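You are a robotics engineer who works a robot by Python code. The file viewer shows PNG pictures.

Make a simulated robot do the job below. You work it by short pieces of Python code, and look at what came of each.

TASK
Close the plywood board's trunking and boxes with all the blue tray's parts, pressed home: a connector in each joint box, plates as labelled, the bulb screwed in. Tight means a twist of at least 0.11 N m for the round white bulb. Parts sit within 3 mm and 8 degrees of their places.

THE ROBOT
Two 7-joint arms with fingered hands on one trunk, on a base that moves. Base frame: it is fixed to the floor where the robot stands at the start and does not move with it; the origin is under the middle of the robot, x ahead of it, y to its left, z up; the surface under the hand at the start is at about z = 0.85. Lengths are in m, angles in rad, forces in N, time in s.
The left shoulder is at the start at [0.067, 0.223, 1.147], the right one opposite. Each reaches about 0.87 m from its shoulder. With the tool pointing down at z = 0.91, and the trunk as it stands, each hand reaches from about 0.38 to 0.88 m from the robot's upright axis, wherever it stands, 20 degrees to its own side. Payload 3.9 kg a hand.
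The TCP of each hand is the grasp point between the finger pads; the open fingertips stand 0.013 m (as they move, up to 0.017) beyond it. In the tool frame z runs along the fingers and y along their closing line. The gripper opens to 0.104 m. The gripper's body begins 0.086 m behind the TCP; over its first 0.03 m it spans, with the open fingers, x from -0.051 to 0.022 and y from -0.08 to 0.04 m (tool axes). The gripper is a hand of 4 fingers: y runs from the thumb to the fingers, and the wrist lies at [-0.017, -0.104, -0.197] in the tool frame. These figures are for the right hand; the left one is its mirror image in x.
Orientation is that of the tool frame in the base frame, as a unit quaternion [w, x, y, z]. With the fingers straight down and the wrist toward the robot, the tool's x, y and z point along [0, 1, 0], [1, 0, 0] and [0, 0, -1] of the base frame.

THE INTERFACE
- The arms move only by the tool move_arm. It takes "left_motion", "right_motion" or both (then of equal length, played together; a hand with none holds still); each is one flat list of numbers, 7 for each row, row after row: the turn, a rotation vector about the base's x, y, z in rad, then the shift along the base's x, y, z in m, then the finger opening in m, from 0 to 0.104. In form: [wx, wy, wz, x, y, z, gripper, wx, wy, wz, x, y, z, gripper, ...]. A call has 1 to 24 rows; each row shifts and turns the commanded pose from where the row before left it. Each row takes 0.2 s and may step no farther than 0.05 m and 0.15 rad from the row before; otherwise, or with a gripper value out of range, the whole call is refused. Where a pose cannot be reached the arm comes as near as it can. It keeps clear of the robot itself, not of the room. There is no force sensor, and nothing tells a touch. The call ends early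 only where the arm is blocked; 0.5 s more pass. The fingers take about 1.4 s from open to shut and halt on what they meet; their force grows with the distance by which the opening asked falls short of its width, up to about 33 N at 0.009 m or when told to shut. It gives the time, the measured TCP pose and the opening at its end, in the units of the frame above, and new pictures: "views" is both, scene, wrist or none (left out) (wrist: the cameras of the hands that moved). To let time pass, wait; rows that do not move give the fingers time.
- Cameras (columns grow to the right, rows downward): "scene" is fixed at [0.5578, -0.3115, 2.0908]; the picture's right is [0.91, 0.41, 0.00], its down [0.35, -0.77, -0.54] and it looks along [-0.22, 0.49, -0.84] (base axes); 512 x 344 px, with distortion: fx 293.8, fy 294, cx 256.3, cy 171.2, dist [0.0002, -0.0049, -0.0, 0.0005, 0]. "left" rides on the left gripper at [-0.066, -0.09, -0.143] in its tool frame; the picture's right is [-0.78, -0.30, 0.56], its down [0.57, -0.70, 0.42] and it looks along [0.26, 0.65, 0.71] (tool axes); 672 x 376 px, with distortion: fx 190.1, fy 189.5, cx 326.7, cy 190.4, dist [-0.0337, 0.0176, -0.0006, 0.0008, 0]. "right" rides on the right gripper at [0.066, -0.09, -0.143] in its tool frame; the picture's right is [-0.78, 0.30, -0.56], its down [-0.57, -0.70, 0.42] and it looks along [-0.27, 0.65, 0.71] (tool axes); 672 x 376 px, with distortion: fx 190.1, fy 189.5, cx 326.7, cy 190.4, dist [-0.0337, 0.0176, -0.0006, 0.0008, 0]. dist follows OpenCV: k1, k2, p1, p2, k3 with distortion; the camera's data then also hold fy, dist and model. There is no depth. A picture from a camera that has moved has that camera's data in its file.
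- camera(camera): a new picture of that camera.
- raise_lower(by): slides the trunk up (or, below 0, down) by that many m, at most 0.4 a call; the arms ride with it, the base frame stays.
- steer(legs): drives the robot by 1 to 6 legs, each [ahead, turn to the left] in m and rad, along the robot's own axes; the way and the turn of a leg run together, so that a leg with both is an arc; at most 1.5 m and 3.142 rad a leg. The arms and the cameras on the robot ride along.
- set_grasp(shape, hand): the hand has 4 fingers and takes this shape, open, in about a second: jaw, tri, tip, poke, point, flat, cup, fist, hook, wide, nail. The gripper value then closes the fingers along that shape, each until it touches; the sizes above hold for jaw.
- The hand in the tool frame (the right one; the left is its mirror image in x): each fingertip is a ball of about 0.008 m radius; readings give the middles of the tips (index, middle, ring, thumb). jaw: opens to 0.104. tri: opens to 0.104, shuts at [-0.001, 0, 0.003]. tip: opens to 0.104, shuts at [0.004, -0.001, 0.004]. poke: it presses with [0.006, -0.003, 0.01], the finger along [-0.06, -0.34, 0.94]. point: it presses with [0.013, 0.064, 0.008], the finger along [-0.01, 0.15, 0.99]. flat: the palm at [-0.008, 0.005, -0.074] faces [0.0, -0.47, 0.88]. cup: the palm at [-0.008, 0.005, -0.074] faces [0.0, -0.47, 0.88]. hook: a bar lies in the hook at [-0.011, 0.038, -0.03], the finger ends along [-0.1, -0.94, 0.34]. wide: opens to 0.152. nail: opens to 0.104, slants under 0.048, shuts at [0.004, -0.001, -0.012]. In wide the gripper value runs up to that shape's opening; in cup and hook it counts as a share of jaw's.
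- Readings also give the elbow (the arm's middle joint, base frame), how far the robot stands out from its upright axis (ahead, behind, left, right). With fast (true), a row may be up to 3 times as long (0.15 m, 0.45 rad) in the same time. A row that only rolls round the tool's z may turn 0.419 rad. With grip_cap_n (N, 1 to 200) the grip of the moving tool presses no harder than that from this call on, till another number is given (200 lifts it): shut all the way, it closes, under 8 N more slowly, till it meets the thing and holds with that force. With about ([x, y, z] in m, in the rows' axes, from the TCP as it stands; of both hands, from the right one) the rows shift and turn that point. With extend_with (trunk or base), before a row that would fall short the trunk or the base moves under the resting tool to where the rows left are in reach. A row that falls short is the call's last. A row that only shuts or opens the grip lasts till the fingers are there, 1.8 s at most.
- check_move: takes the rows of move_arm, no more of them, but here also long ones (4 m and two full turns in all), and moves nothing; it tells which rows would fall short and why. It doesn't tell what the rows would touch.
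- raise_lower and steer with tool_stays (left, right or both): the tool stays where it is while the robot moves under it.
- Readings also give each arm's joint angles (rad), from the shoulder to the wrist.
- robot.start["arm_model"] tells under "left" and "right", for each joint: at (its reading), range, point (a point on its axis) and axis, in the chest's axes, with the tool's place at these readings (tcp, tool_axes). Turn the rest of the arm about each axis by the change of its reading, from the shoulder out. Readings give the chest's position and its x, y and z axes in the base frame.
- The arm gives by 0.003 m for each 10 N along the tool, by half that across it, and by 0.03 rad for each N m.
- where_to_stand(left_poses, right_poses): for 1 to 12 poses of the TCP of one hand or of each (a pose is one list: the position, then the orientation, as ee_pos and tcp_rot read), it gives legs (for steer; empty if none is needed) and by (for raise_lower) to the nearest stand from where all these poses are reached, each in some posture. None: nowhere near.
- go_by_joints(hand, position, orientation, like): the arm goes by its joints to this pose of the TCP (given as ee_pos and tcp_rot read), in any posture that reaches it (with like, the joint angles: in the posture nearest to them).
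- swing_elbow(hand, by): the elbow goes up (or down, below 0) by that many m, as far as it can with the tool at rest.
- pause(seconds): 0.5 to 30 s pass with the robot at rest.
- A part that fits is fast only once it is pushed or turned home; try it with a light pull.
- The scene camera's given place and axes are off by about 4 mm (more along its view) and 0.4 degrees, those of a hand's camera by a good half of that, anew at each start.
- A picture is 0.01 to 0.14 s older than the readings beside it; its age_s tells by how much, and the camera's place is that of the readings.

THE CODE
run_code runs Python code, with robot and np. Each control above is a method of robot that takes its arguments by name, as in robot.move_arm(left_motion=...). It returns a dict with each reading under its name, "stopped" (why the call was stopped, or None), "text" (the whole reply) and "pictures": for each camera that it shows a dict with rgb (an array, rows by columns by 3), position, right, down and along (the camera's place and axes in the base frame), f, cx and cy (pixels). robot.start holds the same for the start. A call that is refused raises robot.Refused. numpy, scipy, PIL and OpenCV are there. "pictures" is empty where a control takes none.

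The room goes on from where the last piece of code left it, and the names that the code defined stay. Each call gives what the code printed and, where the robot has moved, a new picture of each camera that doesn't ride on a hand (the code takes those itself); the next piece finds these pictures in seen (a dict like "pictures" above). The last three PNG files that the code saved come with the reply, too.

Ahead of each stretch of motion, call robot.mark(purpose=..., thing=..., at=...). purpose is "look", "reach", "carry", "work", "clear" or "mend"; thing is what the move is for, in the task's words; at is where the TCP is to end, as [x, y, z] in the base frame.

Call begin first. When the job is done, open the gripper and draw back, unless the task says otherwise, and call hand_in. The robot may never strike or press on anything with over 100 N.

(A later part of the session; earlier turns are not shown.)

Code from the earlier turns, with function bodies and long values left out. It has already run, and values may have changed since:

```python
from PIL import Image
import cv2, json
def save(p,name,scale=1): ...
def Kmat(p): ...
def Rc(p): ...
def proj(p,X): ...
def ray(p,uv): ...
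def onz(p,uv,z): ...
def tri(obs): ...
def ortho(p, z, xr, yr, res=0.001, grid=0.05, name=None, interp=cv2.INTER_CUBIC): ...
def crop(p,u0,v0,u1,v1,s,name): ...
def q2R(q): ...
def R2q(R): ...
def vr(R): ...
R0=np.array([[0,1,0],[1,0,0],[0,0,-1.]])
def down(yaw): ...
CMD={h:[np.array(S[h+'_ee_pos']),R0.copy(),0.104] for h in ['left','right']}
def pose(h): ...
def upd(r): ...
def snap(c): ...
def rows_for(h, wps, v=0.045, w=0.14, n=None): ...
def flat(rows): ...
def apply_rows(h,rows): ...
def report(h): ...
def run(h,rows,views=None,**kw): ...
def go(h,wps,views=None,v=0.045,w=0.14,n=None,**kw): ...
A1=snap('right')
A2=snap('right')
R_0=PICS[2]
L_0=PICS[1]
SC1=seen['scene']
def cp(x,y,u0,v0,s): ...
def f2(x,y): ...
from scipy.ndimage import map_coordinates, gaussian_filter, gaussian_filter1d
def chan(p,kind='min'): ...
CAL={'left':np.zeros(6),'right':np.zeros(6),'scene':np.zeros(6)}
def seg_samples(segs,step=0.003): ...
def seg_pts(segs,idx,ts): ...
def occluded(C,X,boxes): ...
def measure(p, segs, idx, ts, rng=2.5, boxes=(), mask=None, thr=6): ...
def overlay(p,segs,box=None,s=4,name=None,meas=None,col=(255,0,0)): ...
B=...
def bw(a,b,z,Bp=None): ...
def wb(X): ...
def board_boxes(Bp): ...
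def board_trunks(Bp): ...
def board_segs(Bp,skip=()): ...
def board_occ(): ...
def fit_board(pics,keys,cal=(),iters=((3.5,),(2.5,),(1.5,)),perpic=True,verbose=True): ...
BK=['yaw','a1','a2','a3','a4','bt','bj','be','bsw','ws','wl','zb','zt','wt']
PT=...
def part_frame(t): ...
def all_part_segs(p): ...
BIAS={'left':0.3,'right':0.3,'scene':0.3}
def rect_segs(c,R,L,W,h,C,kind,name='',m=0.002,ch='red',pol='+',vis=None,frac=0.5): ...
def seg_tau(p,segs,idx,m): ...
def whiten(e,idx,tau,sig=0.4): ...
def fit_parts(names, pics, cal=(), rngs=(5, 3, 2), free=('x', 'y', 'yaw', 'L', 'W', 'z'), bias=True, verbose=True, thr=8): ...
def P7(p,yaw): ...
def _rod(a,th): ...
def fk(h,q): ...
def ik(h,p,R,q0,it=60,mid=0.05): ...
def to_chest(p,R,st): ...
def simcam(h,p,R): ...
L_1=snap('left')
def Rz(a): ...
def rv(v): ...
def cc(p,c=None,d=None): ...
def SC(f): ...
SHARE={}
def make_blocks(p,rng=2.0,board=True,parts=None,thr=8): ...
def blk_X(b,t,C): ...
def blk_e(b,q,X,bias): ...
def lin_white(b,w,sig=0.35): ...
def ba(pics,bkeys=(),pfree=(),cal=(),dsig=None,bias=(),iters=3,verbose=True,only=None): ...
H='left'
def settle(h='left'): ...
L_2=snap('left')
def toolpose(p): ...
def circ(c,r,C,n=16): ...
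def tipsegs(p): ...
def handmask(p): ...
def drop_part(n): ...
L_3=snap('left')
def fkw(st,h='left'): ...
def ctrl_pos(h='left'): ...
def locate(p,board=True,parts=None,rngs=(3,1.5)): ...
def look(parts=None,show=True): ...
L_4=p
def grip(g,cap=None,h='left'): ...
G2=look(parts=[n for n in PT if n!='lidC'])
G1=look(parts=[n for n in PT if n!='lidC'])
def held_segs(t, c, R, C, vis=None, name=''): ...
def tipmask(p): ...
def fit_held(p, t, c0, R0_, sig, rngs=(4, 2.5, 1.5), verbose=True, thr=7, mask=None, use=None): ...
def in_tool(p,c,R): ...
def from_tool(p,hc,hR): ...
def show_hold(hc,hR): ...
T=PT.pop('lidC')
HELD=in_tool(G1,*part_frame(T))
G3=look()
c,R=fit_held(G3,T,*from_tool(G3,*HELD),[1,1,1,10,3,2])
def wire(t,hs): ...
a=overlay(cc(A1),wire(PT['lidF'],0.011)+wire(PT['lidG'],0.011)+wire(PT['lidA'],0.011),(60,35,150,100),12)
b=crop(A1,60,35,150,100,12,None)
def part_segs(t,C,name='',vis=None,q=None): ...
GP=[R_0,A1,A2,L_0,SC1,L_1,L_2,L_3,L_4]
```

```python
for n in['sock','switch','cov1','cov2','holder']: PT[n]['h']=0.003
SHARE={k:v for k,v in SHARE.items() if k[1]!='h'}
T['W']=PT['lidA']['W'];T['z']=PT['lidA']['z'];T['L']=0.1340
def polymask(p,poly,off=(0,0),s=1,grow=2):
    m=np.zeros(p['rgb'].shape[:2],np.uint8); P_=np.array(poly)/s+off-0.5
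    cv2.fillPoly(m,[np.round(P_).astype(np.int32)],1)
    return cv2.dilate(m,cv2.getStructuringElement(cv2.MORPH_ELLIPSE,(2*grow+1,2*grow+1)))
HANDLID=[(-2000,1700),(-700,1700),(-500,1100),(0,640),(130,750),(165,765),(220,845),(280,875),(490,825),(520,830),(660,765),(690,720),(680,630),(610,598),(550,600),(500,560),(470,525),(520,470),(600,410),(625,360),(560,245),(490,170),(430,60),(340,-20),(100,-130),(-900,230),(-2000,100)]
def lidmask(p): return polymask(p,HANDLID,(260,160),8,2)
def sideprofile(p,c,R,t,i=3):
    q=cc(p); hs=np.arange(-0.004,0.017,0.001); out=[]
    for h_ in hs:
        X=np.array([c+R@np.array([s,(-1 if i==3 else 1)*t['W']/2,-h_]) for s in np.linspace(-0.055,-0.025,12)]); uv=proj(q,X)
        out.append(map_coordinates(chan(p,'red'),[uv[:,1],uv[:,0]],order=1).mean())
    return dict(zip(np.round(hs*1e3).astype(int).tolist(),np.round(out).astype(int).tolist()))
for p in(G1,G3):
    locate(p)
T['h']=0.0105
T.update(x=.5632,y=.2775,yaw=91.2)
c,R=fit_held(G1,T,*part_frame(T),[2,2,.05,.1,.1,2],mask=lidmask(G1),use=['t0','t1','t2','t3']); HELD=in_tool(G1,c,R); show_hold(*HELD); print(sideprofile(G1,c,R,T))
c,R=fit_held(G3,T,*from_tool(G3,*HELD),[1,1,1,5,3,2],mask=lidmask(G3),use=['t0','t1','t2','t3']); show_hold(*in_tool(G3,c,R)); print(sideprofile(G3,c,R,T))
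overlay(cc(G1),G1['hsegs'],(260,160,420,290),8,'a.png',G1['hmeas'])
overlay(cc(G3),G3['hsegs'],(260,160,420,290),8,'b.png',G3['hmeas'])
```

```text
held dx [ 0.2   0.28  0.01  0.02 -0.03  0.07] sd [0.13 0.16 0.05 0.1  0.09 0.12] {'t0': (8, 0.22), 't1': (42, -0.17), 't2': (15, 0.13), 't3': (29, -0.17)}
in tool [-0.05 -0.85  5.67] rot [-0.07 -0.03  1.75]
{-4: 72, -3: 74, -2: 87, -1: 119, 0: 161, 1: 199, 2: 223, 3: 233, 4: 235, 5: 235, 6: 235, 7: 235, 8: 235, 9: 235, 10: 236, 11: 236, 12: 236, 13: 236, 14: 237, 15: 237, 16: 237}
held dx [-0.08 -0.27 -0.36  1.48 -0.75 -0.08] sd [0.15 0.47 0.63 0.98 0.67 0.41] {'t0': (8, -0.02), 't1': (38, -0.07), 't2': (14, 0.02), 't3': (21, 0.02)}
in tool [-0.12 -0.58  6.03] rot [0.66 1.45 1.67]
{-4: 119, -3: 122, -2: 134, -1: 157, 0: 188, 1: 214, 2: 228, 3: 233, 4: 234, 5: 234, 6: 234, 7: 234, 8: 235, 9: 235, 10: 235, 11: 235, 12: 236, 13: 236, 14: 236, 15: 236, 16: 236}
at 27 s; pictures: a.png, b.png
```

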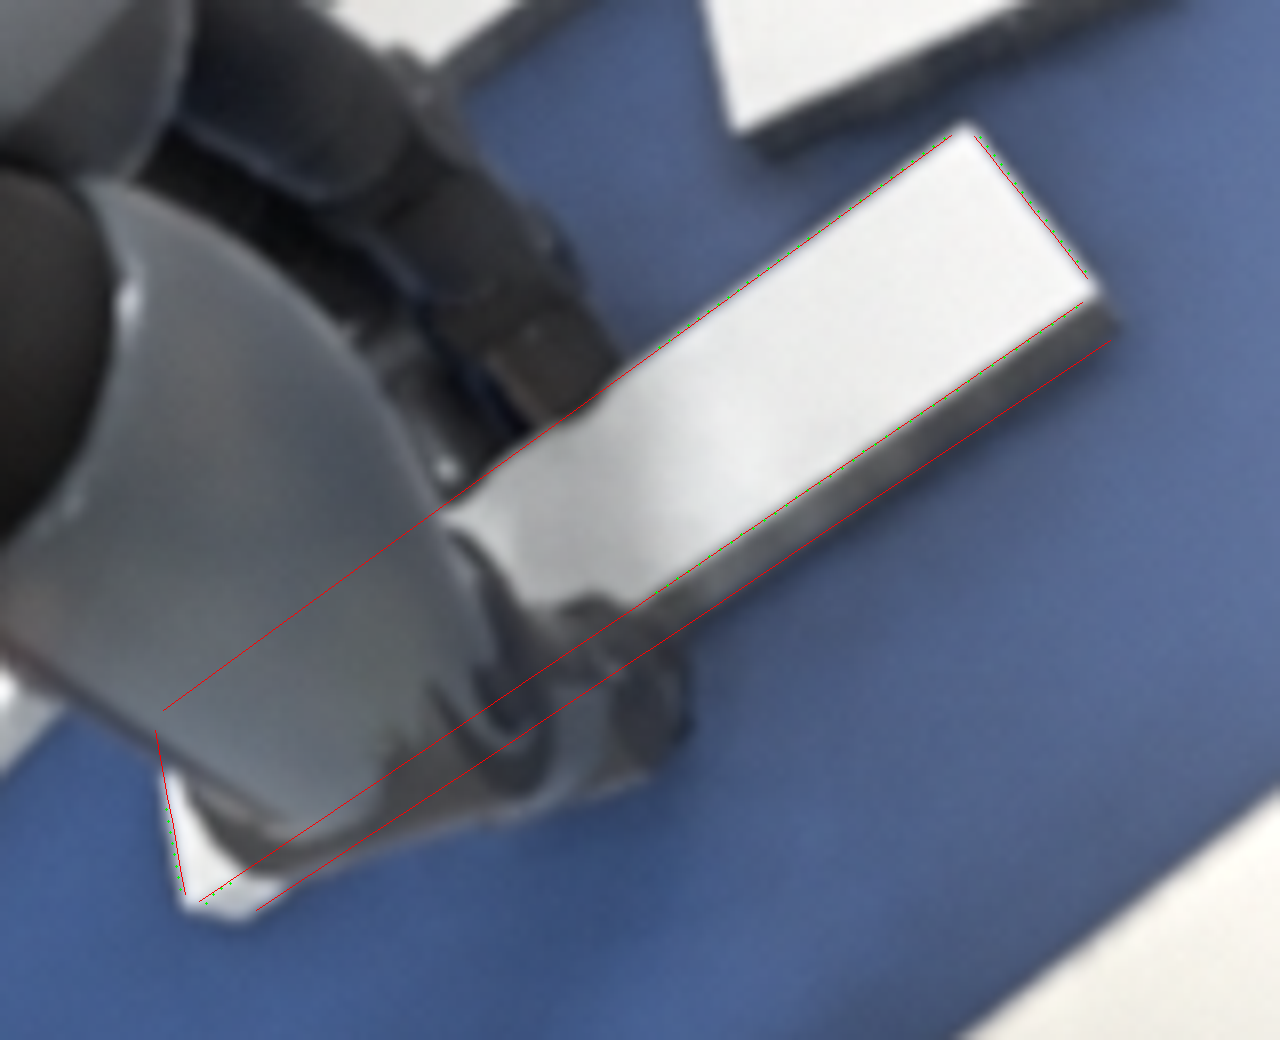

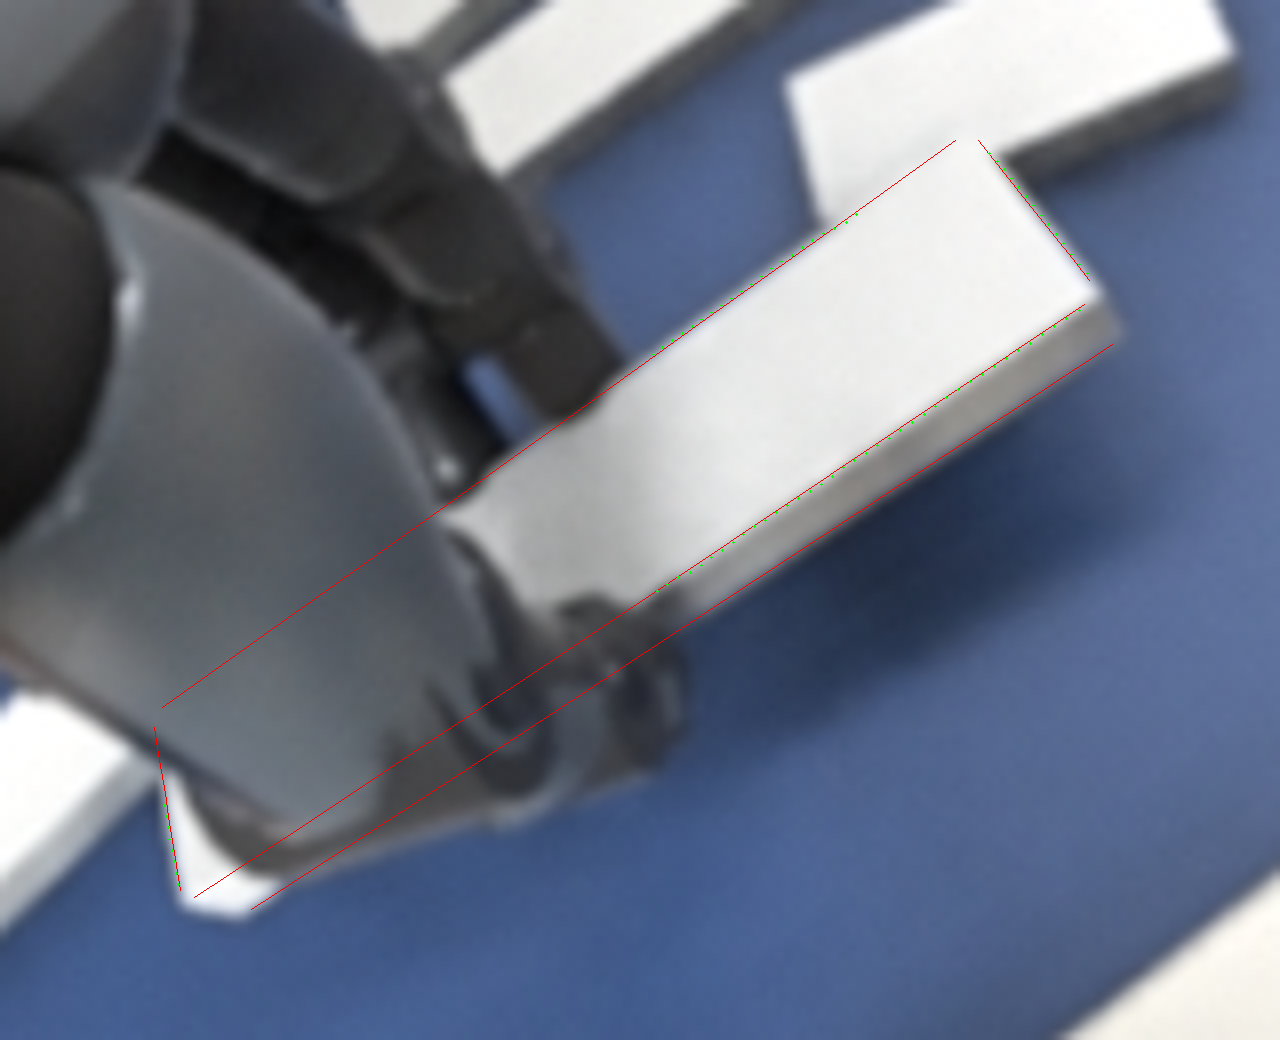

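```python
def arc_rows(h,p1,R1,zc=None,g=None,v=0.045,w=0.135,yawdir=None,lift_first=True):
    p0,R0_,g0=CMD[h]; p1=np.array(p1,float); g=g0 if g is None else g
    zc=max(p0[2],p1[2]) if zc is None else max(zc,p0[2],p1[2])
    a=vr(R1@R0_.T)
    if yawdir is not None and a[2]*yawdir<0 and abs(a[2])>1: a=a/np.linalg.norm(a)*(np.linalg.norm(a)-2*np.pi)
    Dh=np.linalg.norm((p1-p0)[:2]); u=np.linspace(0,1,400)
    up=zc-p0[2];dn=zc-p1[2]; tot=up+dn+Dh+0.25*np.linalg.norm(a)*0.3+1e-9
    u0=0.55*up/tot;u1=1-0.55*dn/tot
    ss=lambda x:(lambda y:y*y*(3-2*y))(np.clip(x,0,1))
    s=ss((u-u0)/(u1-u0)); ua=min(0.5,max(2.2*up/tot,1e-6));ub=min(0.5,max(2.2*dn/tot,1e-6))
    z=p0[2]+up*np.sin(np.clip(u/ua,0,1)*np.pi/2)-dn*(1-np.sin(np.clip((1-u)/ub,0,1)*np.pi/2))
    X=np.c_[p0[0]+(p1[0]-p0[0])*s,p0[1]+(p1[1]-p0[1])*s,z]
    cost=np.r_[0,np.cumsum(np.maximum(np.linalg.norm(np.diff(X,axis=0),axis=1)/v,np.diff(s)*np.linalg.norm(a)/w))]
    n=max(2,int(np.ceil(cost[-1]))+2)
    wts=np.ones(n);wts[0]=.55;wts[-1]=.35
    if n>3: wts[-2]=.75
    cs=np.r_[0,np.cumsum(wts)]/wts.sum()*cost[-1]; ui=np.interp(cs,cost+u*1e-9,u)
    Xi=np.array([np.interp(ui,u,X[:,k]) for k in range(3)]).T; si=np.interp(ui,u,s); Xi[-1]=p1; si[-1]=1
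    return np.array([list(a*(si[i+1]-si[i]))+list(Xi[i+1]-Xi[i])+[g0+(g-g0)*min(1,si[i+1]*1.6)] for i in range(n)])
def arc(p1,R1,zc=None,g=None,h='left',check=True,**kw):
    rows=arc_rows(h,p1,R1,zc,g,**kw)
    if check and len(rows)<=24:
        tx=robot.check_move(**{h+'_motion':flat(rows)})['text']
        if not tx.startswith('every row is in reach'): print(tx); raise RuntimeError('not in reach')
    return run(h,rows)
def tool_for(c,R,held):
    tR=R@held[1].T; return c-tR@held[0],tR
def level(held,k=0.5):
    hc,hR=held; M=R0@hR; yaw=np.degrees(np.arctan2(M[1,0],M[0,0])); tilt=vr(M@Rz(-yaw))
    return hc,R0@rv(tilt*k)@Rz(yaw)
HELD=level(in_tool(G3,c,R)); show_hold(*HELD)
def seat(a,b,z,yaw): return bw(a,b,z),Rz(B['yaw']+yaw)
tp,tR=tool_for(*seat(0.0487+0.0012,B['bt'],0.9015,0),HELD); print(tp,np.degrees(vr(tR@R0.T)))
OFF=np.array([0.0008,0,0.001])
robot.mark(purpose='carry',thing='trunking lid (134 mm)',at=[float(x) for x in bw(0.0487,B['bt'],0.882)])
arc(tp+OFF,tR,0.94)
C1=snap('left'); save(C1,'a.png',2)
```

```text
in tool [-0.12 -0.58  6.03] rot [0.33 0.73 1.66]
[ 0.51069793 -0.10770354  0.90753538] [ -0.86887519  -0.26090727 -99.66591994]
left t=30.4 pos [ 0.5114 -0.1066  0.9089] err mm [-0.1  1.1  0.4] rot err [-0.07  0.32  0.15] gap 0.0225 q [ 0.24  0.6  -0.47  1.81  1.08 -1.21 -0.73]
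at 30 s; pictures: scene, a.png
```

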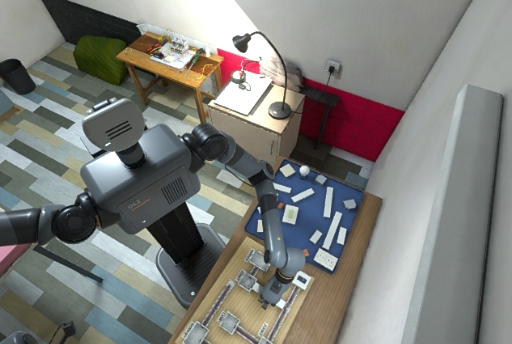

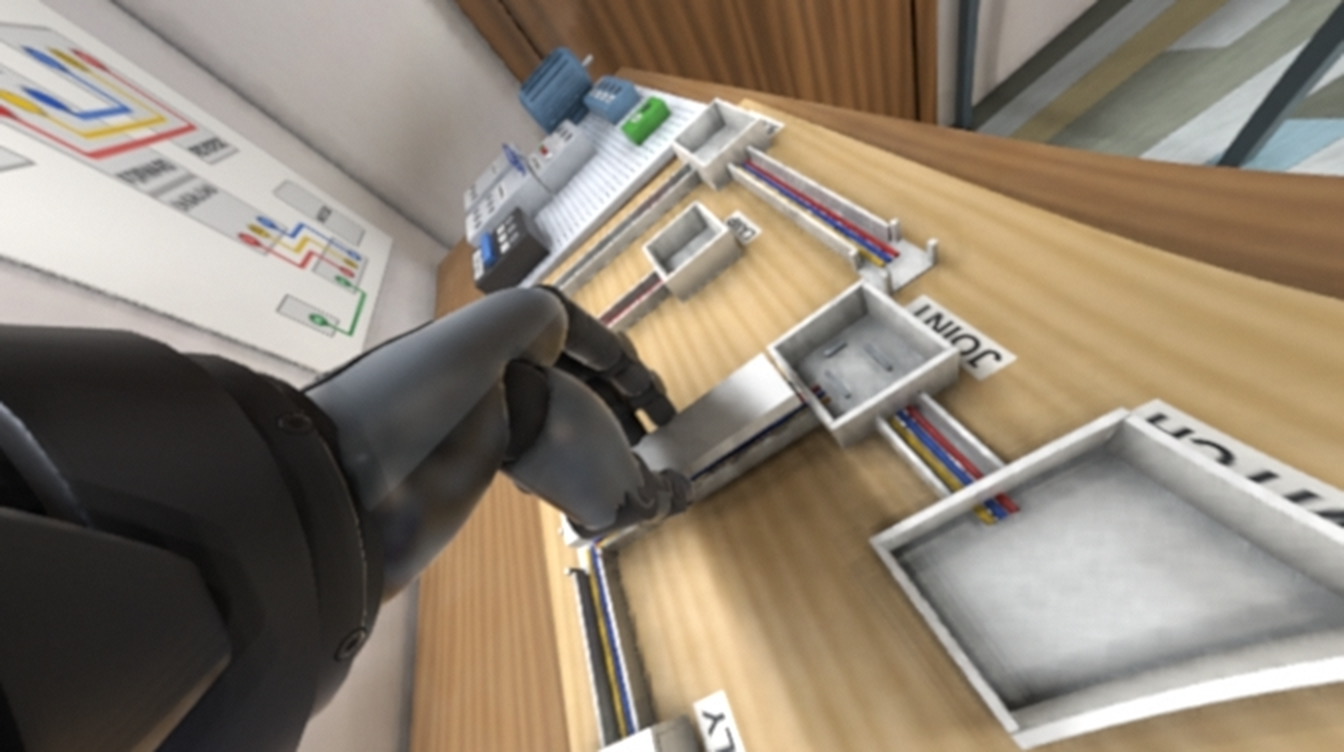

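```python
def heldmask(p,t,held,base=None,grow=4):
    m=(handmask(p) if base is None else base).copy(); c,R=from_tool(p,*held)
    X=np.array([c+R@np.array([sx*t['L']/2,sy*t['W']/2,z]) for sx in(-1,1) for sy in(-1,1) for z in(t.get('up',0),-t['h']-t.get('dn',0))])
    m2=np.zeros_like(m); cv2.fillConvexPoly(m2,cv2.convexHull(np.round(proj(cc(p),X)).astype(np.int32)),1)
    return m|cv2.dilate(m2,np.ones((2*grow+1,2*grow+1),np.uint8))
def board_occ():
    R=Rz(B['yaw']); o=[]
    for k,(a,b,wa,wbb) in board_boxes(B).items(): o.append((bw(a,b,B['zb']-0.012),R,np.array([wa/2+.002,wbb/2+.002,0.012])))
    o.append((bw(B['a1'],B['bsup'],0.875),R,np.array([.029,.029,.018])))
    return o+OCC
OCC=[]
C1['mask']=heldmask(C1,T,HELD); C1['gone']=tuple(PT)
GP=[R_0,A1,A2,L_0,SC1,L_1,L_2,L_3,L_4,C1]
for rng in(5,2,1.5):
    make_blocks(C1,rng)
    ba(GP,BK,('x','y','yaw','L','W','z'),['left','right','scene'],bias=['left','right','scene'],verbose=rng==1.5)
print(C1['blocks'][0]['med'].round(2))
overlay(cc(C1),board_segs(B),(270,40,672,376),3,'a.png',C1['meas'])
```

```text
chi 0.34 6730
B.yaw=-8.0(0.1) B.a1=130.5(0.6) B.a2=-47.3(0.5) B.a3=-21.4(0.5) B.a4=-99.7(0.5) B.bt=81.2(0.4) B.bj=-74.4(0.6) B.be=-176.0(0.7) B.bsw=178.6(0.4) B.ws=53.3(0.1) B.wl=81.7(0.2) B.zb=886.2(1.5) B.zt=874.1(1.5) B.wt=19.7(0.1) lidA.x=705.6(0.7) lidA.y=254.2(0.6) lidA.yaw=94.3(0.2) lidA.L=76.1(0.3) lid.W=27.7(0.2) lid.z=861.0(1.5) lidG.x=660.6(0.6) lidG.y=263.9(0.6) lidG.yaw=87.5(0.1) lidG.L=186.0(0.4) lidH.x=603.8(0.6) lidH.y=389.6(0.7) lidH.yaw=101.1(0.1) lidH.L=157.9(0.6) lidF.x=604.3(0.5) lidF.y=203.6(0.5) lidF.yaw=75.0(0.2) lidF.L=58.0(0.2) sock.x=671.5(0.6) sock.y=126.0(0.5) sock.yaw=-7.6(0.1) pl.L=85.4(0.2) sq.W=57.6(0.1) pl.z=864.1(1.5) switch.x=465.6(0.4) switch.y=255.4(0.4) switch.yaw=99.1(0.1) cov1.x=379.9(0.4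) cov1.y=153.8(0.4) cov1.yaw=19.7(0.1) cov.z=863.7(1.5) end.x=451.2(0.4) end.y=127.5(0.4) end.yaw=80.8(0.1) end.L=41.7(0.2) end.W=33.8(0.1) end.z=870.1(1.5) con2.x=587.5(0.5) con2.y=118.8(0.5) con2.yaw=-49.5(0.4) con.L=26.2(0.3) con.W=15.8(0.2) con.z=865.7(1.5) lidB.x=483.5(0.5) lidB.y=372.2(0.6) lidB.yaw=51.9(0.1) lidB.L=112.2(0.4) lidE.x=375.1(0.5) lidE.y=366.8(0.5) lidE.yaw=4.7(0.1) lidE.L=94.3(0.4) lidD.x=339.0(0.4) lidD.y=229.3(0.4) lidD.yaw=44.5(0.3) lidD.L=39.8(0.2) cov2.x=367.4(0.6) cov2.y=470.8(0.7) cov2.yaw=-32.3(0.3) holder.x=349.9(0.4) holder.y=297.8(0.5) holder.yaw=5.8(0.2) holder.z=864.9(1.6) con1.x=408.1(0.5) con1.y=277.0(0.5) con1.yaw=82.4(1.0)
left [-0.04  0.16 -0.15  1.08  3.95 -2.07] [0.05 0.05 0.06 0.87 0.72 1.08]
right [-0.13  0.12  0.17 -0.78 -1.18 -0.34] [0.06 0.06 0.06 0.95 0.82 1.1 ]
scene [-0.07 -0.12  0.03 -0.75 -2.86 -0.55] [0.1  0.1  0.09 2.26 2.12 1.96]
{'left': 0.2, 'right': 0.13, 'scene': 0.12}
right 2 [-0.03  0.03  0.   -0.42 -0.34  0.55] 
right 3 [ 0.03 -0.02 -0.    0.53  0.02 -0.7 ] 
right 4 [-0.01 -0.01  0.   -0.15  0.27  0.13] 
left 1 [ 0.04  0.02  0.03  0.45  0.02 -0.35] 
scene 5 [-0.   -0.    0.   -0.02 -0.06 -0.  ] 
left 7 [-0.04 -0.02 -0.05 -0.23  0.37  0.07] 
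left 9 [-0.03 -0.03 -0.04 -0.53 -0.6  -0.1 ] 
left 11 [ 0.03  0.01  0.01  0.58 -0.2   0.19] 
left 14 [-0.03 -0.    0.01 -0.38  0.4  -0.24] 
left 20 [0.03 0.03 0.03 0.15 0.17 0.37] 
[-0.3  -0.17 -0.63 -0.23  0.    0.    0.    0.    0.21 -0.09 -0.2   0.11
 -0.97  0.64  0.94  1.56  0.23  0.41  0.02  0.1  -0.01 -0.01  0.    0.
  0.    0.   -0.13 -0.33  0.31  0.02  0.    0.    0.21 -0.19  0.2   0.19]
at 30 s; pictures: a.png
```

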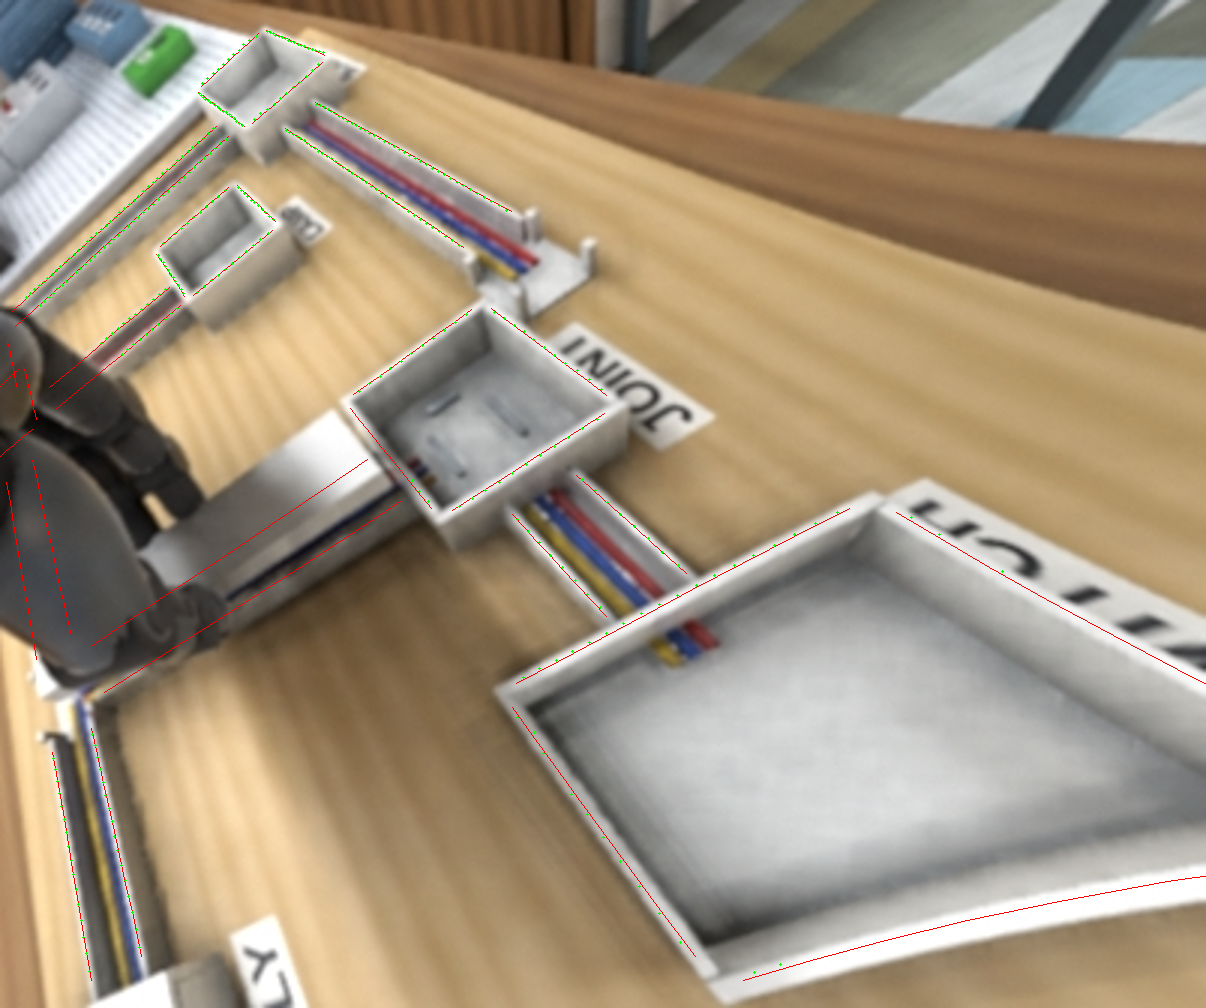

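```python
def measure(p,segs,idx,ts,rng=2.5,boxes=(),mask=None,thr=6):
    X,D=seg_pts(segs,idx,ts); uv=proj(p,X); Dn=D/np.linalg.norm(D,axis=1,keepdims=True)
    t=proj(p,X+Dn*1e-4)-uv; t/=np.linalg.norm(t,axis=1,keepdims=True)+1e-12
    n=np.c_[t[:,1],-t[:,0]]
    wpx=np.abs(((proj(p,X+np.cross(Dn,[0,0,1.])*0.001)-uv)*n).sum(1))
    H_,W=p['rgb'].shape[:2]
    ok=(uv[:,0]>4)&(uv[:,0]<W-5)&(uv[:,1]>4)&(uv[:,1]<H_-5)
    if mask is not None: ok&=mask[np.clip(uv[:,1]+.5,0,H_-1).astype(int),np.clip(uv[:,0]+.5,0,W-1).astype(int)]==0
    if len(boxes): ok&=~occluded(p['position'],X,boxes)
    s=np.arange(-rng-7,rng+7.01,0.1); out=[]; w=np.where(np.abs(s)<=rng+1e-6)[0]
    def prof(im,i):
        q=uv[i]+s[None,:,None]*n[i]+np.array([-1,0,1.])[:,None,None]*t[i]
        return map_coordinates(im,[q[...,1],q[...,0]],order=1,mode='nearest').mean(0)
    rgb=np.asarray(p['rgb']).astype(float); ims={}
    for i in np.where(ok)[0]:
        sg=segs[idx[i]]; ch=sg[3] if len(sg)>3 else 'min'
        if ch=='rgb':
            g=np.sqrt(sum((gaussian_filter1d(prof(rgb[...,k],i),6,order=1)*10)**2 for k in range(3))/3)
        else:
            if ch not in ims: ims[ch]=chan(p,ch)
            pr=prof(ims[ch],i)
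            if sg[2]=='r':
                wp=wpx[i]*(2.5 if len(sg[4])==2 or sg[4]=='L' else 2.0)
                if wp<2.6:
                    g=-gaussian_filter1d(pr-pr.mean(),8,order=2,truncate=6)*100
                else:
                    d=gaussian_filter1d(pr,6,order=1)*10; k=int(round(min(wp+.3,10)*5))
                    a=np.clip(np.roll(d,k),0,None);b=np.clip(-np.roll(d,-k),0,None); g=np.sqrt(a*b)
            else:
                g=gaussian_filter1d(pr,6,order=1)*10; g={'+':g,'-':-g,'e':np.abs(g)}[sg[2]]
        j=w[np.argmax(g[w])]
        if g[j]<thr or j==w[0] or j==w[-1]: continue
        out.append((i,*(uv[i]+s[j]*n[i]),*n[i],g[j]))
    return np.array(out).reshape(-1,6)
for rng in(1.5,):
    for p in GP: make_blocks(p,rng)
    ba(GP,BK,('x','y','yaw','L','W','z'),['left','right','scene'],bias=['left','right','scene'],verbose=False)
print({k:round(v*(1 if k=='yaw' else 1e3),2) for k,v in B.items()},CAL['left'].round(2),BIAS)
print(C1['blocks'][0]['med'].round(2))
T['W']=PT['lidA']['W'];T['z']=PT['lidA']['z']
for p in(G1,G3): locate(p)
c,R=fit_held(G1,T,*part_frame(T),[2,2,.05,.1,.1,2],mask=lidmask(G1),use=['t0','t1','t2','t3']); H1=in_tool(G1,c,R); show_hold(*H1)
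c,R=fit_held(G3,T,*from_tool(G3,*H1),[.5,.5,.5,2,1.5,1],mask=lidmask(G3)); HELD=in_tool(G3,c,R); show_hold(*HELD)
def rel(c,R,st):
    d=st[1].T@(c-st[0])*1e3; M=st[1].T@R
    return d.round(2),np.degrees(vr(M)).round(2)
ST=seat(0.0487,B['bt'],B['zt']+0.002,0)
print('pred',rel(*from_tool(C1,*HELD),ST))
T2=dict(T,ch='rgb'); c,R=fit_held(C1,T2,*from_tool(C1,*HELD),[.5,.5,.5,2,1.5,1],rngs=(1.5,1.2),mask=lidmask(C1)); print('seen',rel(c,R,ST))
overlay(cc(C1),held_segs(T,*from_tool(C1,*HELD),cc(C1)['position'])[0],(270,160,430,290),8,'a.png',C1['hmeas'])
```

```text
{'yaw': np.float64(-7.95), 'a1': np.float64(130.64), 'a2': np.float64(-46.89), 'a3': np.float64(-21.13), 'a4': np.float64(-99.26), 'bt': np.float64(81.3), 'bj': np.float64(-74.21), 'be': np.float64(-175.7), 'bsw': np.float64(178.7), 'bsup': 199.0, 'bend': 38.5, 'ws': np.float64(53.14), 'wl': np.float64(81.41), 'zb': np.float64(886.4), 'zt': np.float64(874.26), 'wt': np.float64(19.72), 'zs': 861.0} [-0.04  0.18 -0.16  0.74  3.95 -1.9 ] {'left': np.float64(0.24871794319971402), 'right': np.float64(0.12841309904414513), 'scene': np.float64(0.12150071150316905)}
[-0.05 -0.03 -0.09  0.01  0.    0.    0.    0.    0.19 -0.11 -0.19  0.08
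  0.22  0.02 -0.32  0.    0.15  0.35 -0.03  0.01  0.   -0.    0.    0.
  0.   -0.16 -0.08 -0.27  0.33  0.04  0.    0.    0.18 -0.22  0.14  0.14]
held dx [ 1.05  0.23  0.01  0.01 -0.03  0.08] sd [0.13 0.16 0.05 0.1  0.1  0.12] {'t0': (7, 0.15), 't1': (42, -0.15), 't2': (15, 0.05), 't3': (30, -0.15)}
in tool [ 0.86 -0.84  5.82] rot [-0.08 -0.04  1.76]
held dx [-0.04 -0.08 -0.1   1.36 -0.46 -0.27] sd [0.15 0.25 0.36 0.83 0.42 0.25] {'t0': (8, -0.04), 't1': (38, -0.05), 'b1': (41, 0.09), 't2': (14, -0.03), 't3': (21, 0.05)}
in tool [ 0.82 -0.76  5.92] rot [0.36 1.33 1.49]
pred (array([ 2.63, -1.1 , 25.99]), array([0.46, 0.07, 0.03]))
held dx [ 0.39  0.02 -0.04  1.67  0.76 -0.41] sd [0.14 0.26 0.35 0.82 0.4  0.26] {'t0': (7, 0.03), 't1': (34, -0.06), 'b1': (40, 0.1), 't2': (15, -0.06), 't3': (30, -0.0)}
seen (array([ 3.03, -1.08, 25.95]), array([ 2.14,  0.83, -0.37]))
at 30 s; pictures: a.png
```

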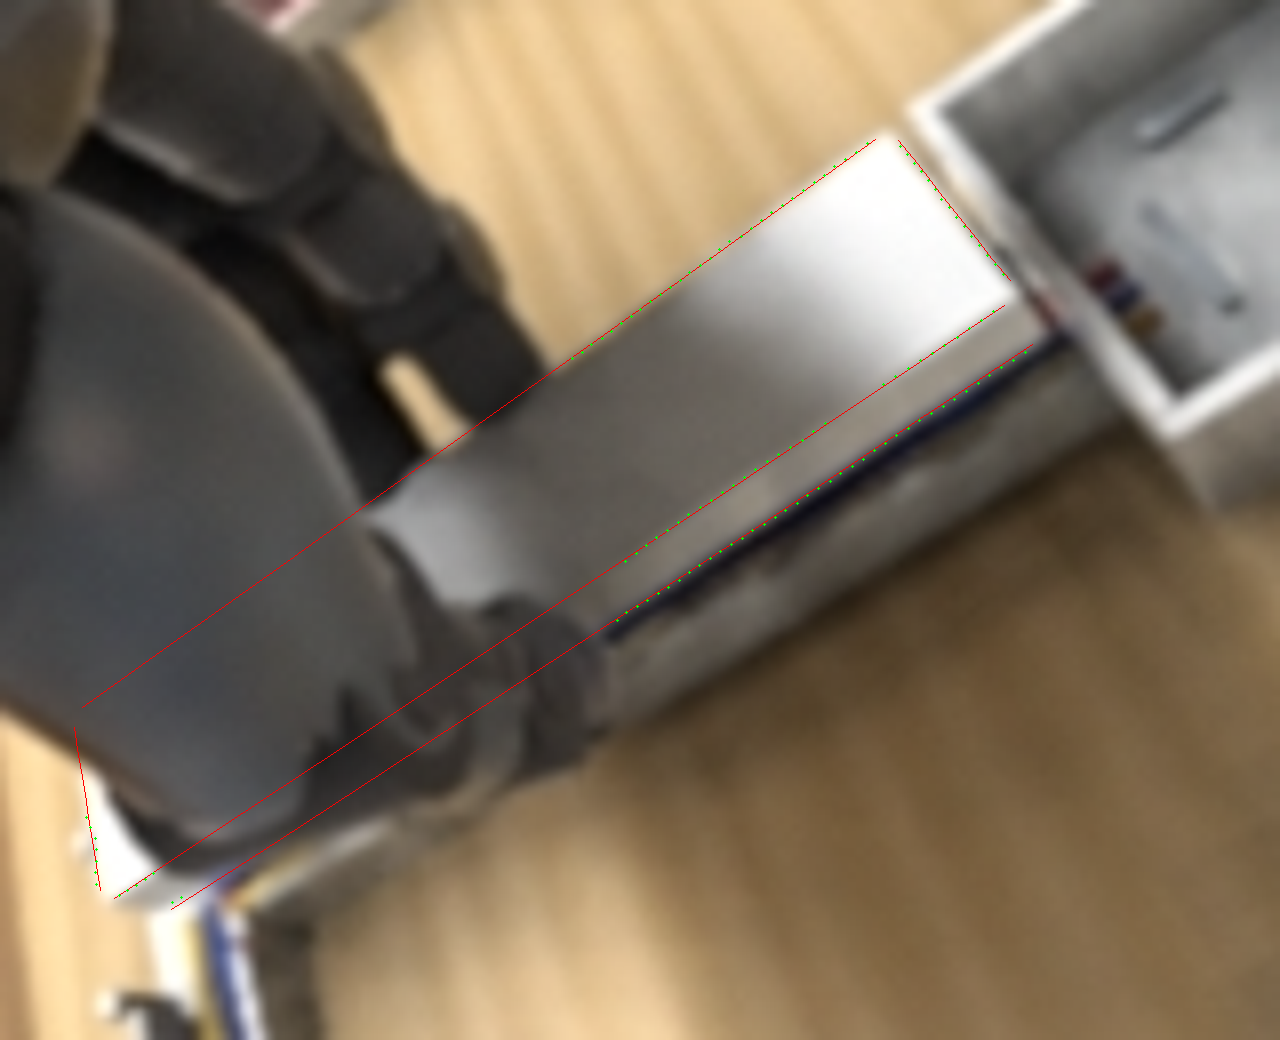

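```python
for a_,c_ in [((335,1065),(531,211)),((160,980),(590,243)),((530,845),(471,256)),((375,758),(521,290))]:
    X,e=tri([(cc(A1),cp(*a_,100,230,8)),(cc(C1),cp(*c_,270,40,3))]); print(wb(X).round(4),e)
def servo(p,held,st,off=(0,0,0),v=0.008,rot=True,g=None,**kw):
    # move so that the held part comes to the seat plus off (mm, seat axes), as measured in picture p
    tp,tR=toolpose(p); c=st[0]+st[1]@np.array(off,float)*1e-3
    if rot: dp,dR=tool_for(c,st[1],held)
    else: dR=tR; dp=c-tR@held[0]
    return go('left',[(CMD['left'][0]+dp-tp,dR@tR.T@CMD['left'][1],g)],v=v,**kw)
def lookb(t,held,st,fit=True,box=(270,160,430,290),name='a.png',mk=None,skip=None,sig=(.5,.5,.5,2,1.5,1),s=8):
    p=snap('left'); p['mask']=heldmask(p,t,held); p['gone']=tuple(PT); p['skip']=tuple(DONE) if skip is None else skip
    tp,tR=locate(p,True,[]); print('tool vs cmd',((tp-CMD['left'][0])*1e3).round(1),np.degrees(vr(tR@CMD['left'][1].T)).round(2),'n',len(p['meas']),'d',p['d'].round(2))
    print('pred',*rel(*from_tool(p,*held),st))
    if fit:
        c,R=fit_held(p,dict(t,ch='rgb'),*from_tool(p,*held),sig,rngs=(2,1.2),mask=(mk or lidmask)(p)); print('seen',*rel(c,R,st)); p['seen']=(c,R)
        if name: overlay(cc(p),held_segs(t,*from_tool(p,*held),cc(p)['position'])[0],box,s,name,p['hmeas'])
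    return p
DONE=[]
ST=seat(B['a2']+0.028+0.0006+T['L']/2,B['bt'],B['zt']+0.002,0); print(wb(ST[0]),B['a1']-wb(ST[0])[0]-T['L']/2)
servo(C1,HELD,ST,(0.4,0,15))
C2=lookb(T,HELD,ST)
```

```text
[-0.1112  0.0276  0.8773] [0.0001, 0.0001]
[-0.112   0.0522  0.8755] [0.0001, 0.0001]
[-0.0868  0.0275  0.8772] [0.0005, 0.0005]
[-0.087   0.0525  0.877 ] [0.0004, 0.0004]
[0.04871278 0.08130498 0.8762637 ] 0.0149303329766583
left t=31.1 pos [ 0.5092 -0.1059  0.8974] err mm [-0.3  0.4 -0.2] rot err [ 0.01 -0.1   0.3 ] gap 0.0225 q [ 0.22  0.59 -0.48  1.79  1.08 -1.18 -0.75]
tool vs cmd [ 0.5  0.1 -0.5] [-0.13 -0.02  0.31] n 407 d [ 0.01 -0.01 -0.02 -1.37 -0.59  1.5 ]
pred [ 1.26  0.72 14.87] [ 0.02 -0.15  0.05]
held dx [ 0.51 -0.18 -0.17  1.32  0.23 -0.09] sd [0.14 0.26 0.35 0.83 0.4  0.25] {'t0': (8, -0.09), 't1': (28, 0.03), 'b1': (39, -0.12), 't2': (15, -0.05), 't3': (29, -0.05)}
seen [ 1.77  0.54 14.7 ] [ 1.34  0.08 -0.03]
at 31 s; pictures: scene, a.png
```

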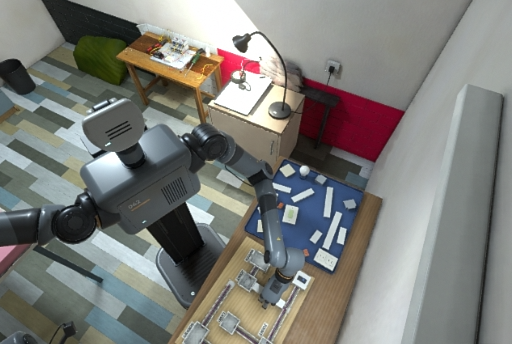

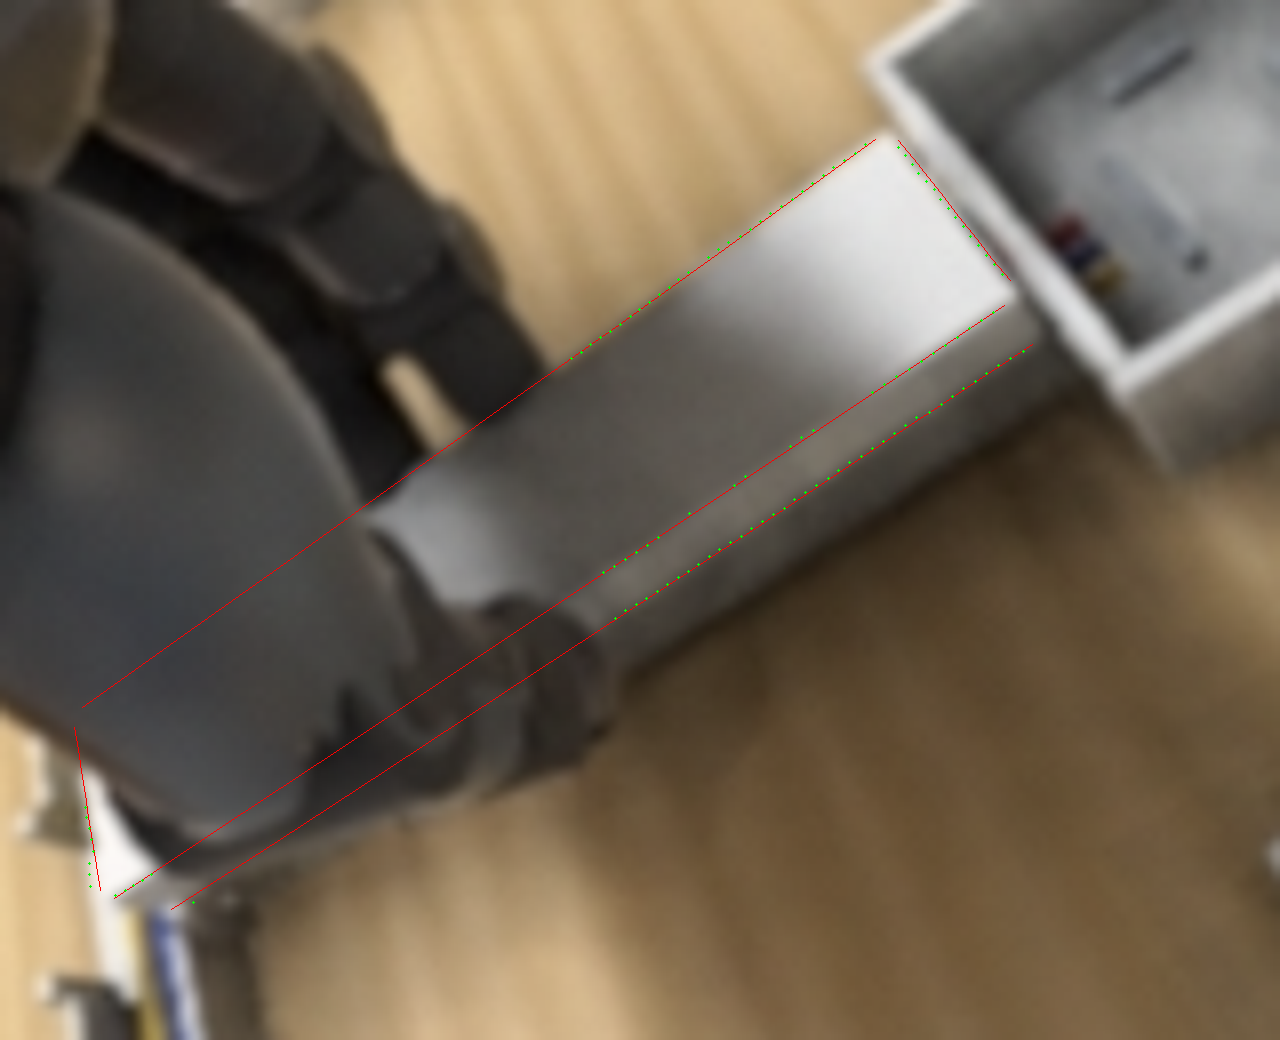

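```python
servo(C2,HELD,ST,(0,0,12.3))
C3=lookb(T,HELD,ST)
```

```text
left t=31.7 pos [ 0.5079 -0.106   0.8951] err mm [-0.2  0.8  0.1] rot err [ 0.01 -0.26  0.35] gap 0.0225 q [ 0.22  0.59 -0.48  1.79  1.07 -1.18 -0.76]
tool vs cmd [ 0.3  0.9 -0.7] [-0.08 -0.2   0.38] n 409 d [-0.03  0.04  0.02 -0.89 -1.06  1.76]
pred [-0.31  0.79 12.04] [ 0.08 -0.17  0.06]
held dx [ 0.81 -0.15 -0.27  0.8   0.51 -0.22] sd [0.14 0.26 0.35 0.85 0.39 0.24] {'t0': (6, 0.01), 't1': (20, 0.01), 'b1': (40, -0.12), 't2': (15, -0.13), 't3': (29, -0.03)}
seen [ 0.49  0.64 11.77] [ 0.87  0.34 -0.16]
at 32 s; pictures: scene, a.png
```

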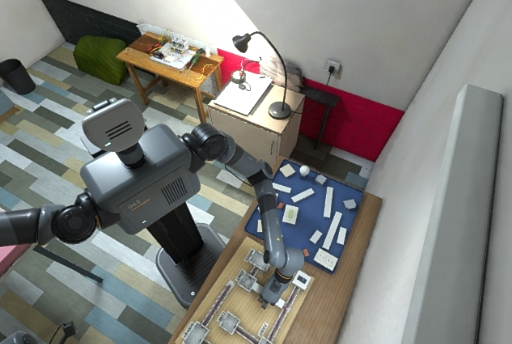

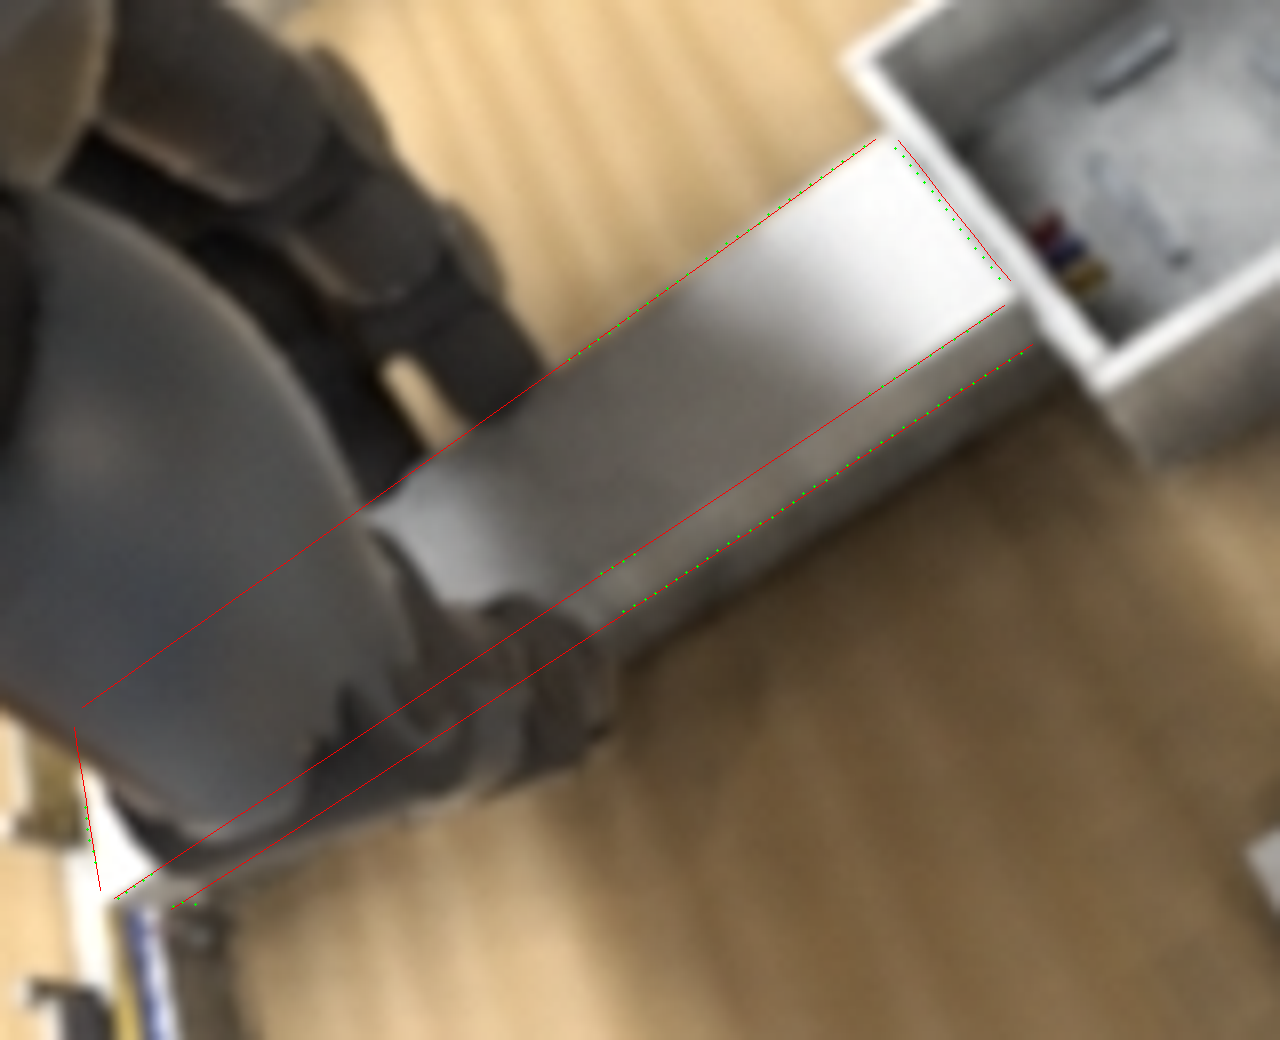

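```python
servo(C3,HELD,ST,(-0.2,0,10.0))
C4=lookb(T,HELD,ST,name=None)
servo(C4,HELD,ST,(-0.2,0.2,3.0),v=0.004,rot=False)
C5=lookb(T,HELD,ST)
```

```text
left t=32.3 pos [ 0.5096 -0.107   0.8928] err mm [ 1.5  0.6 -0.2] rot err [ 0.06 -0.43  0.29] gap 0.0229 q [ 0.22  0.59 -0.48  1.78  1.07 -1.17 -0.76]
tool vs cmd [ 0.2 -0.1 -1. ] [-0.02 -0.4   0.36] n 406 d [-0.01  0.02 -0.08  0.74  0.16  0.67]
pred [-0.15 -1.01  9.77] [ 0.08 -0.19 -0.02]
held dx [ 0.59  0.1  -0.55  0.35  2.18 -0.08] sd [0.14 0.26 0.35 0.84 0.39 0.25] {'t0': (6, -0.06), 't1': (23, 0.03), 'b1': (42, -0.12), 't2': (15, -0.13), 't3': (29, -0.1)}
seen [ 0.44 -0.91  9.22] [ 0.43  1.99 -0.09]
left t=33.4 pos [ 0.5084 -0.1068  0.8854] err mm [ 0.1 -0.4 -0.8] rot err [ 0.07 -0.32  0.42] gap 0.0229 q [ 0.22  0.57 -0.48  1.76  1.06 -1.17 -0.78]
tool vs cmd [ 0.3 -0.3 -1.2] [-0.07 -0.33  0.4 ] n 412 d [ 0.01  0.04 -0.05  0.24  0.52  1.26]
pred [-0.03  0.01  2.79] [ 0.02 -0.13  0.02]
held dx [-0.86  0.38  0.31 -0.27  0.18  0.25] sd [0.15 0.25 0.35 0.86 0.42 0.25] {'t0': (7, 0.08), 't1': (28, -0.04), 'b1': (42, 0.21), 't2': (15, 0.15), 't3': (25, 0.13)}
seen [-0.89  0.39  3.1 ] [-0.24  0.05  0.27]
at 33 s; pictures: scene, a.png
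```

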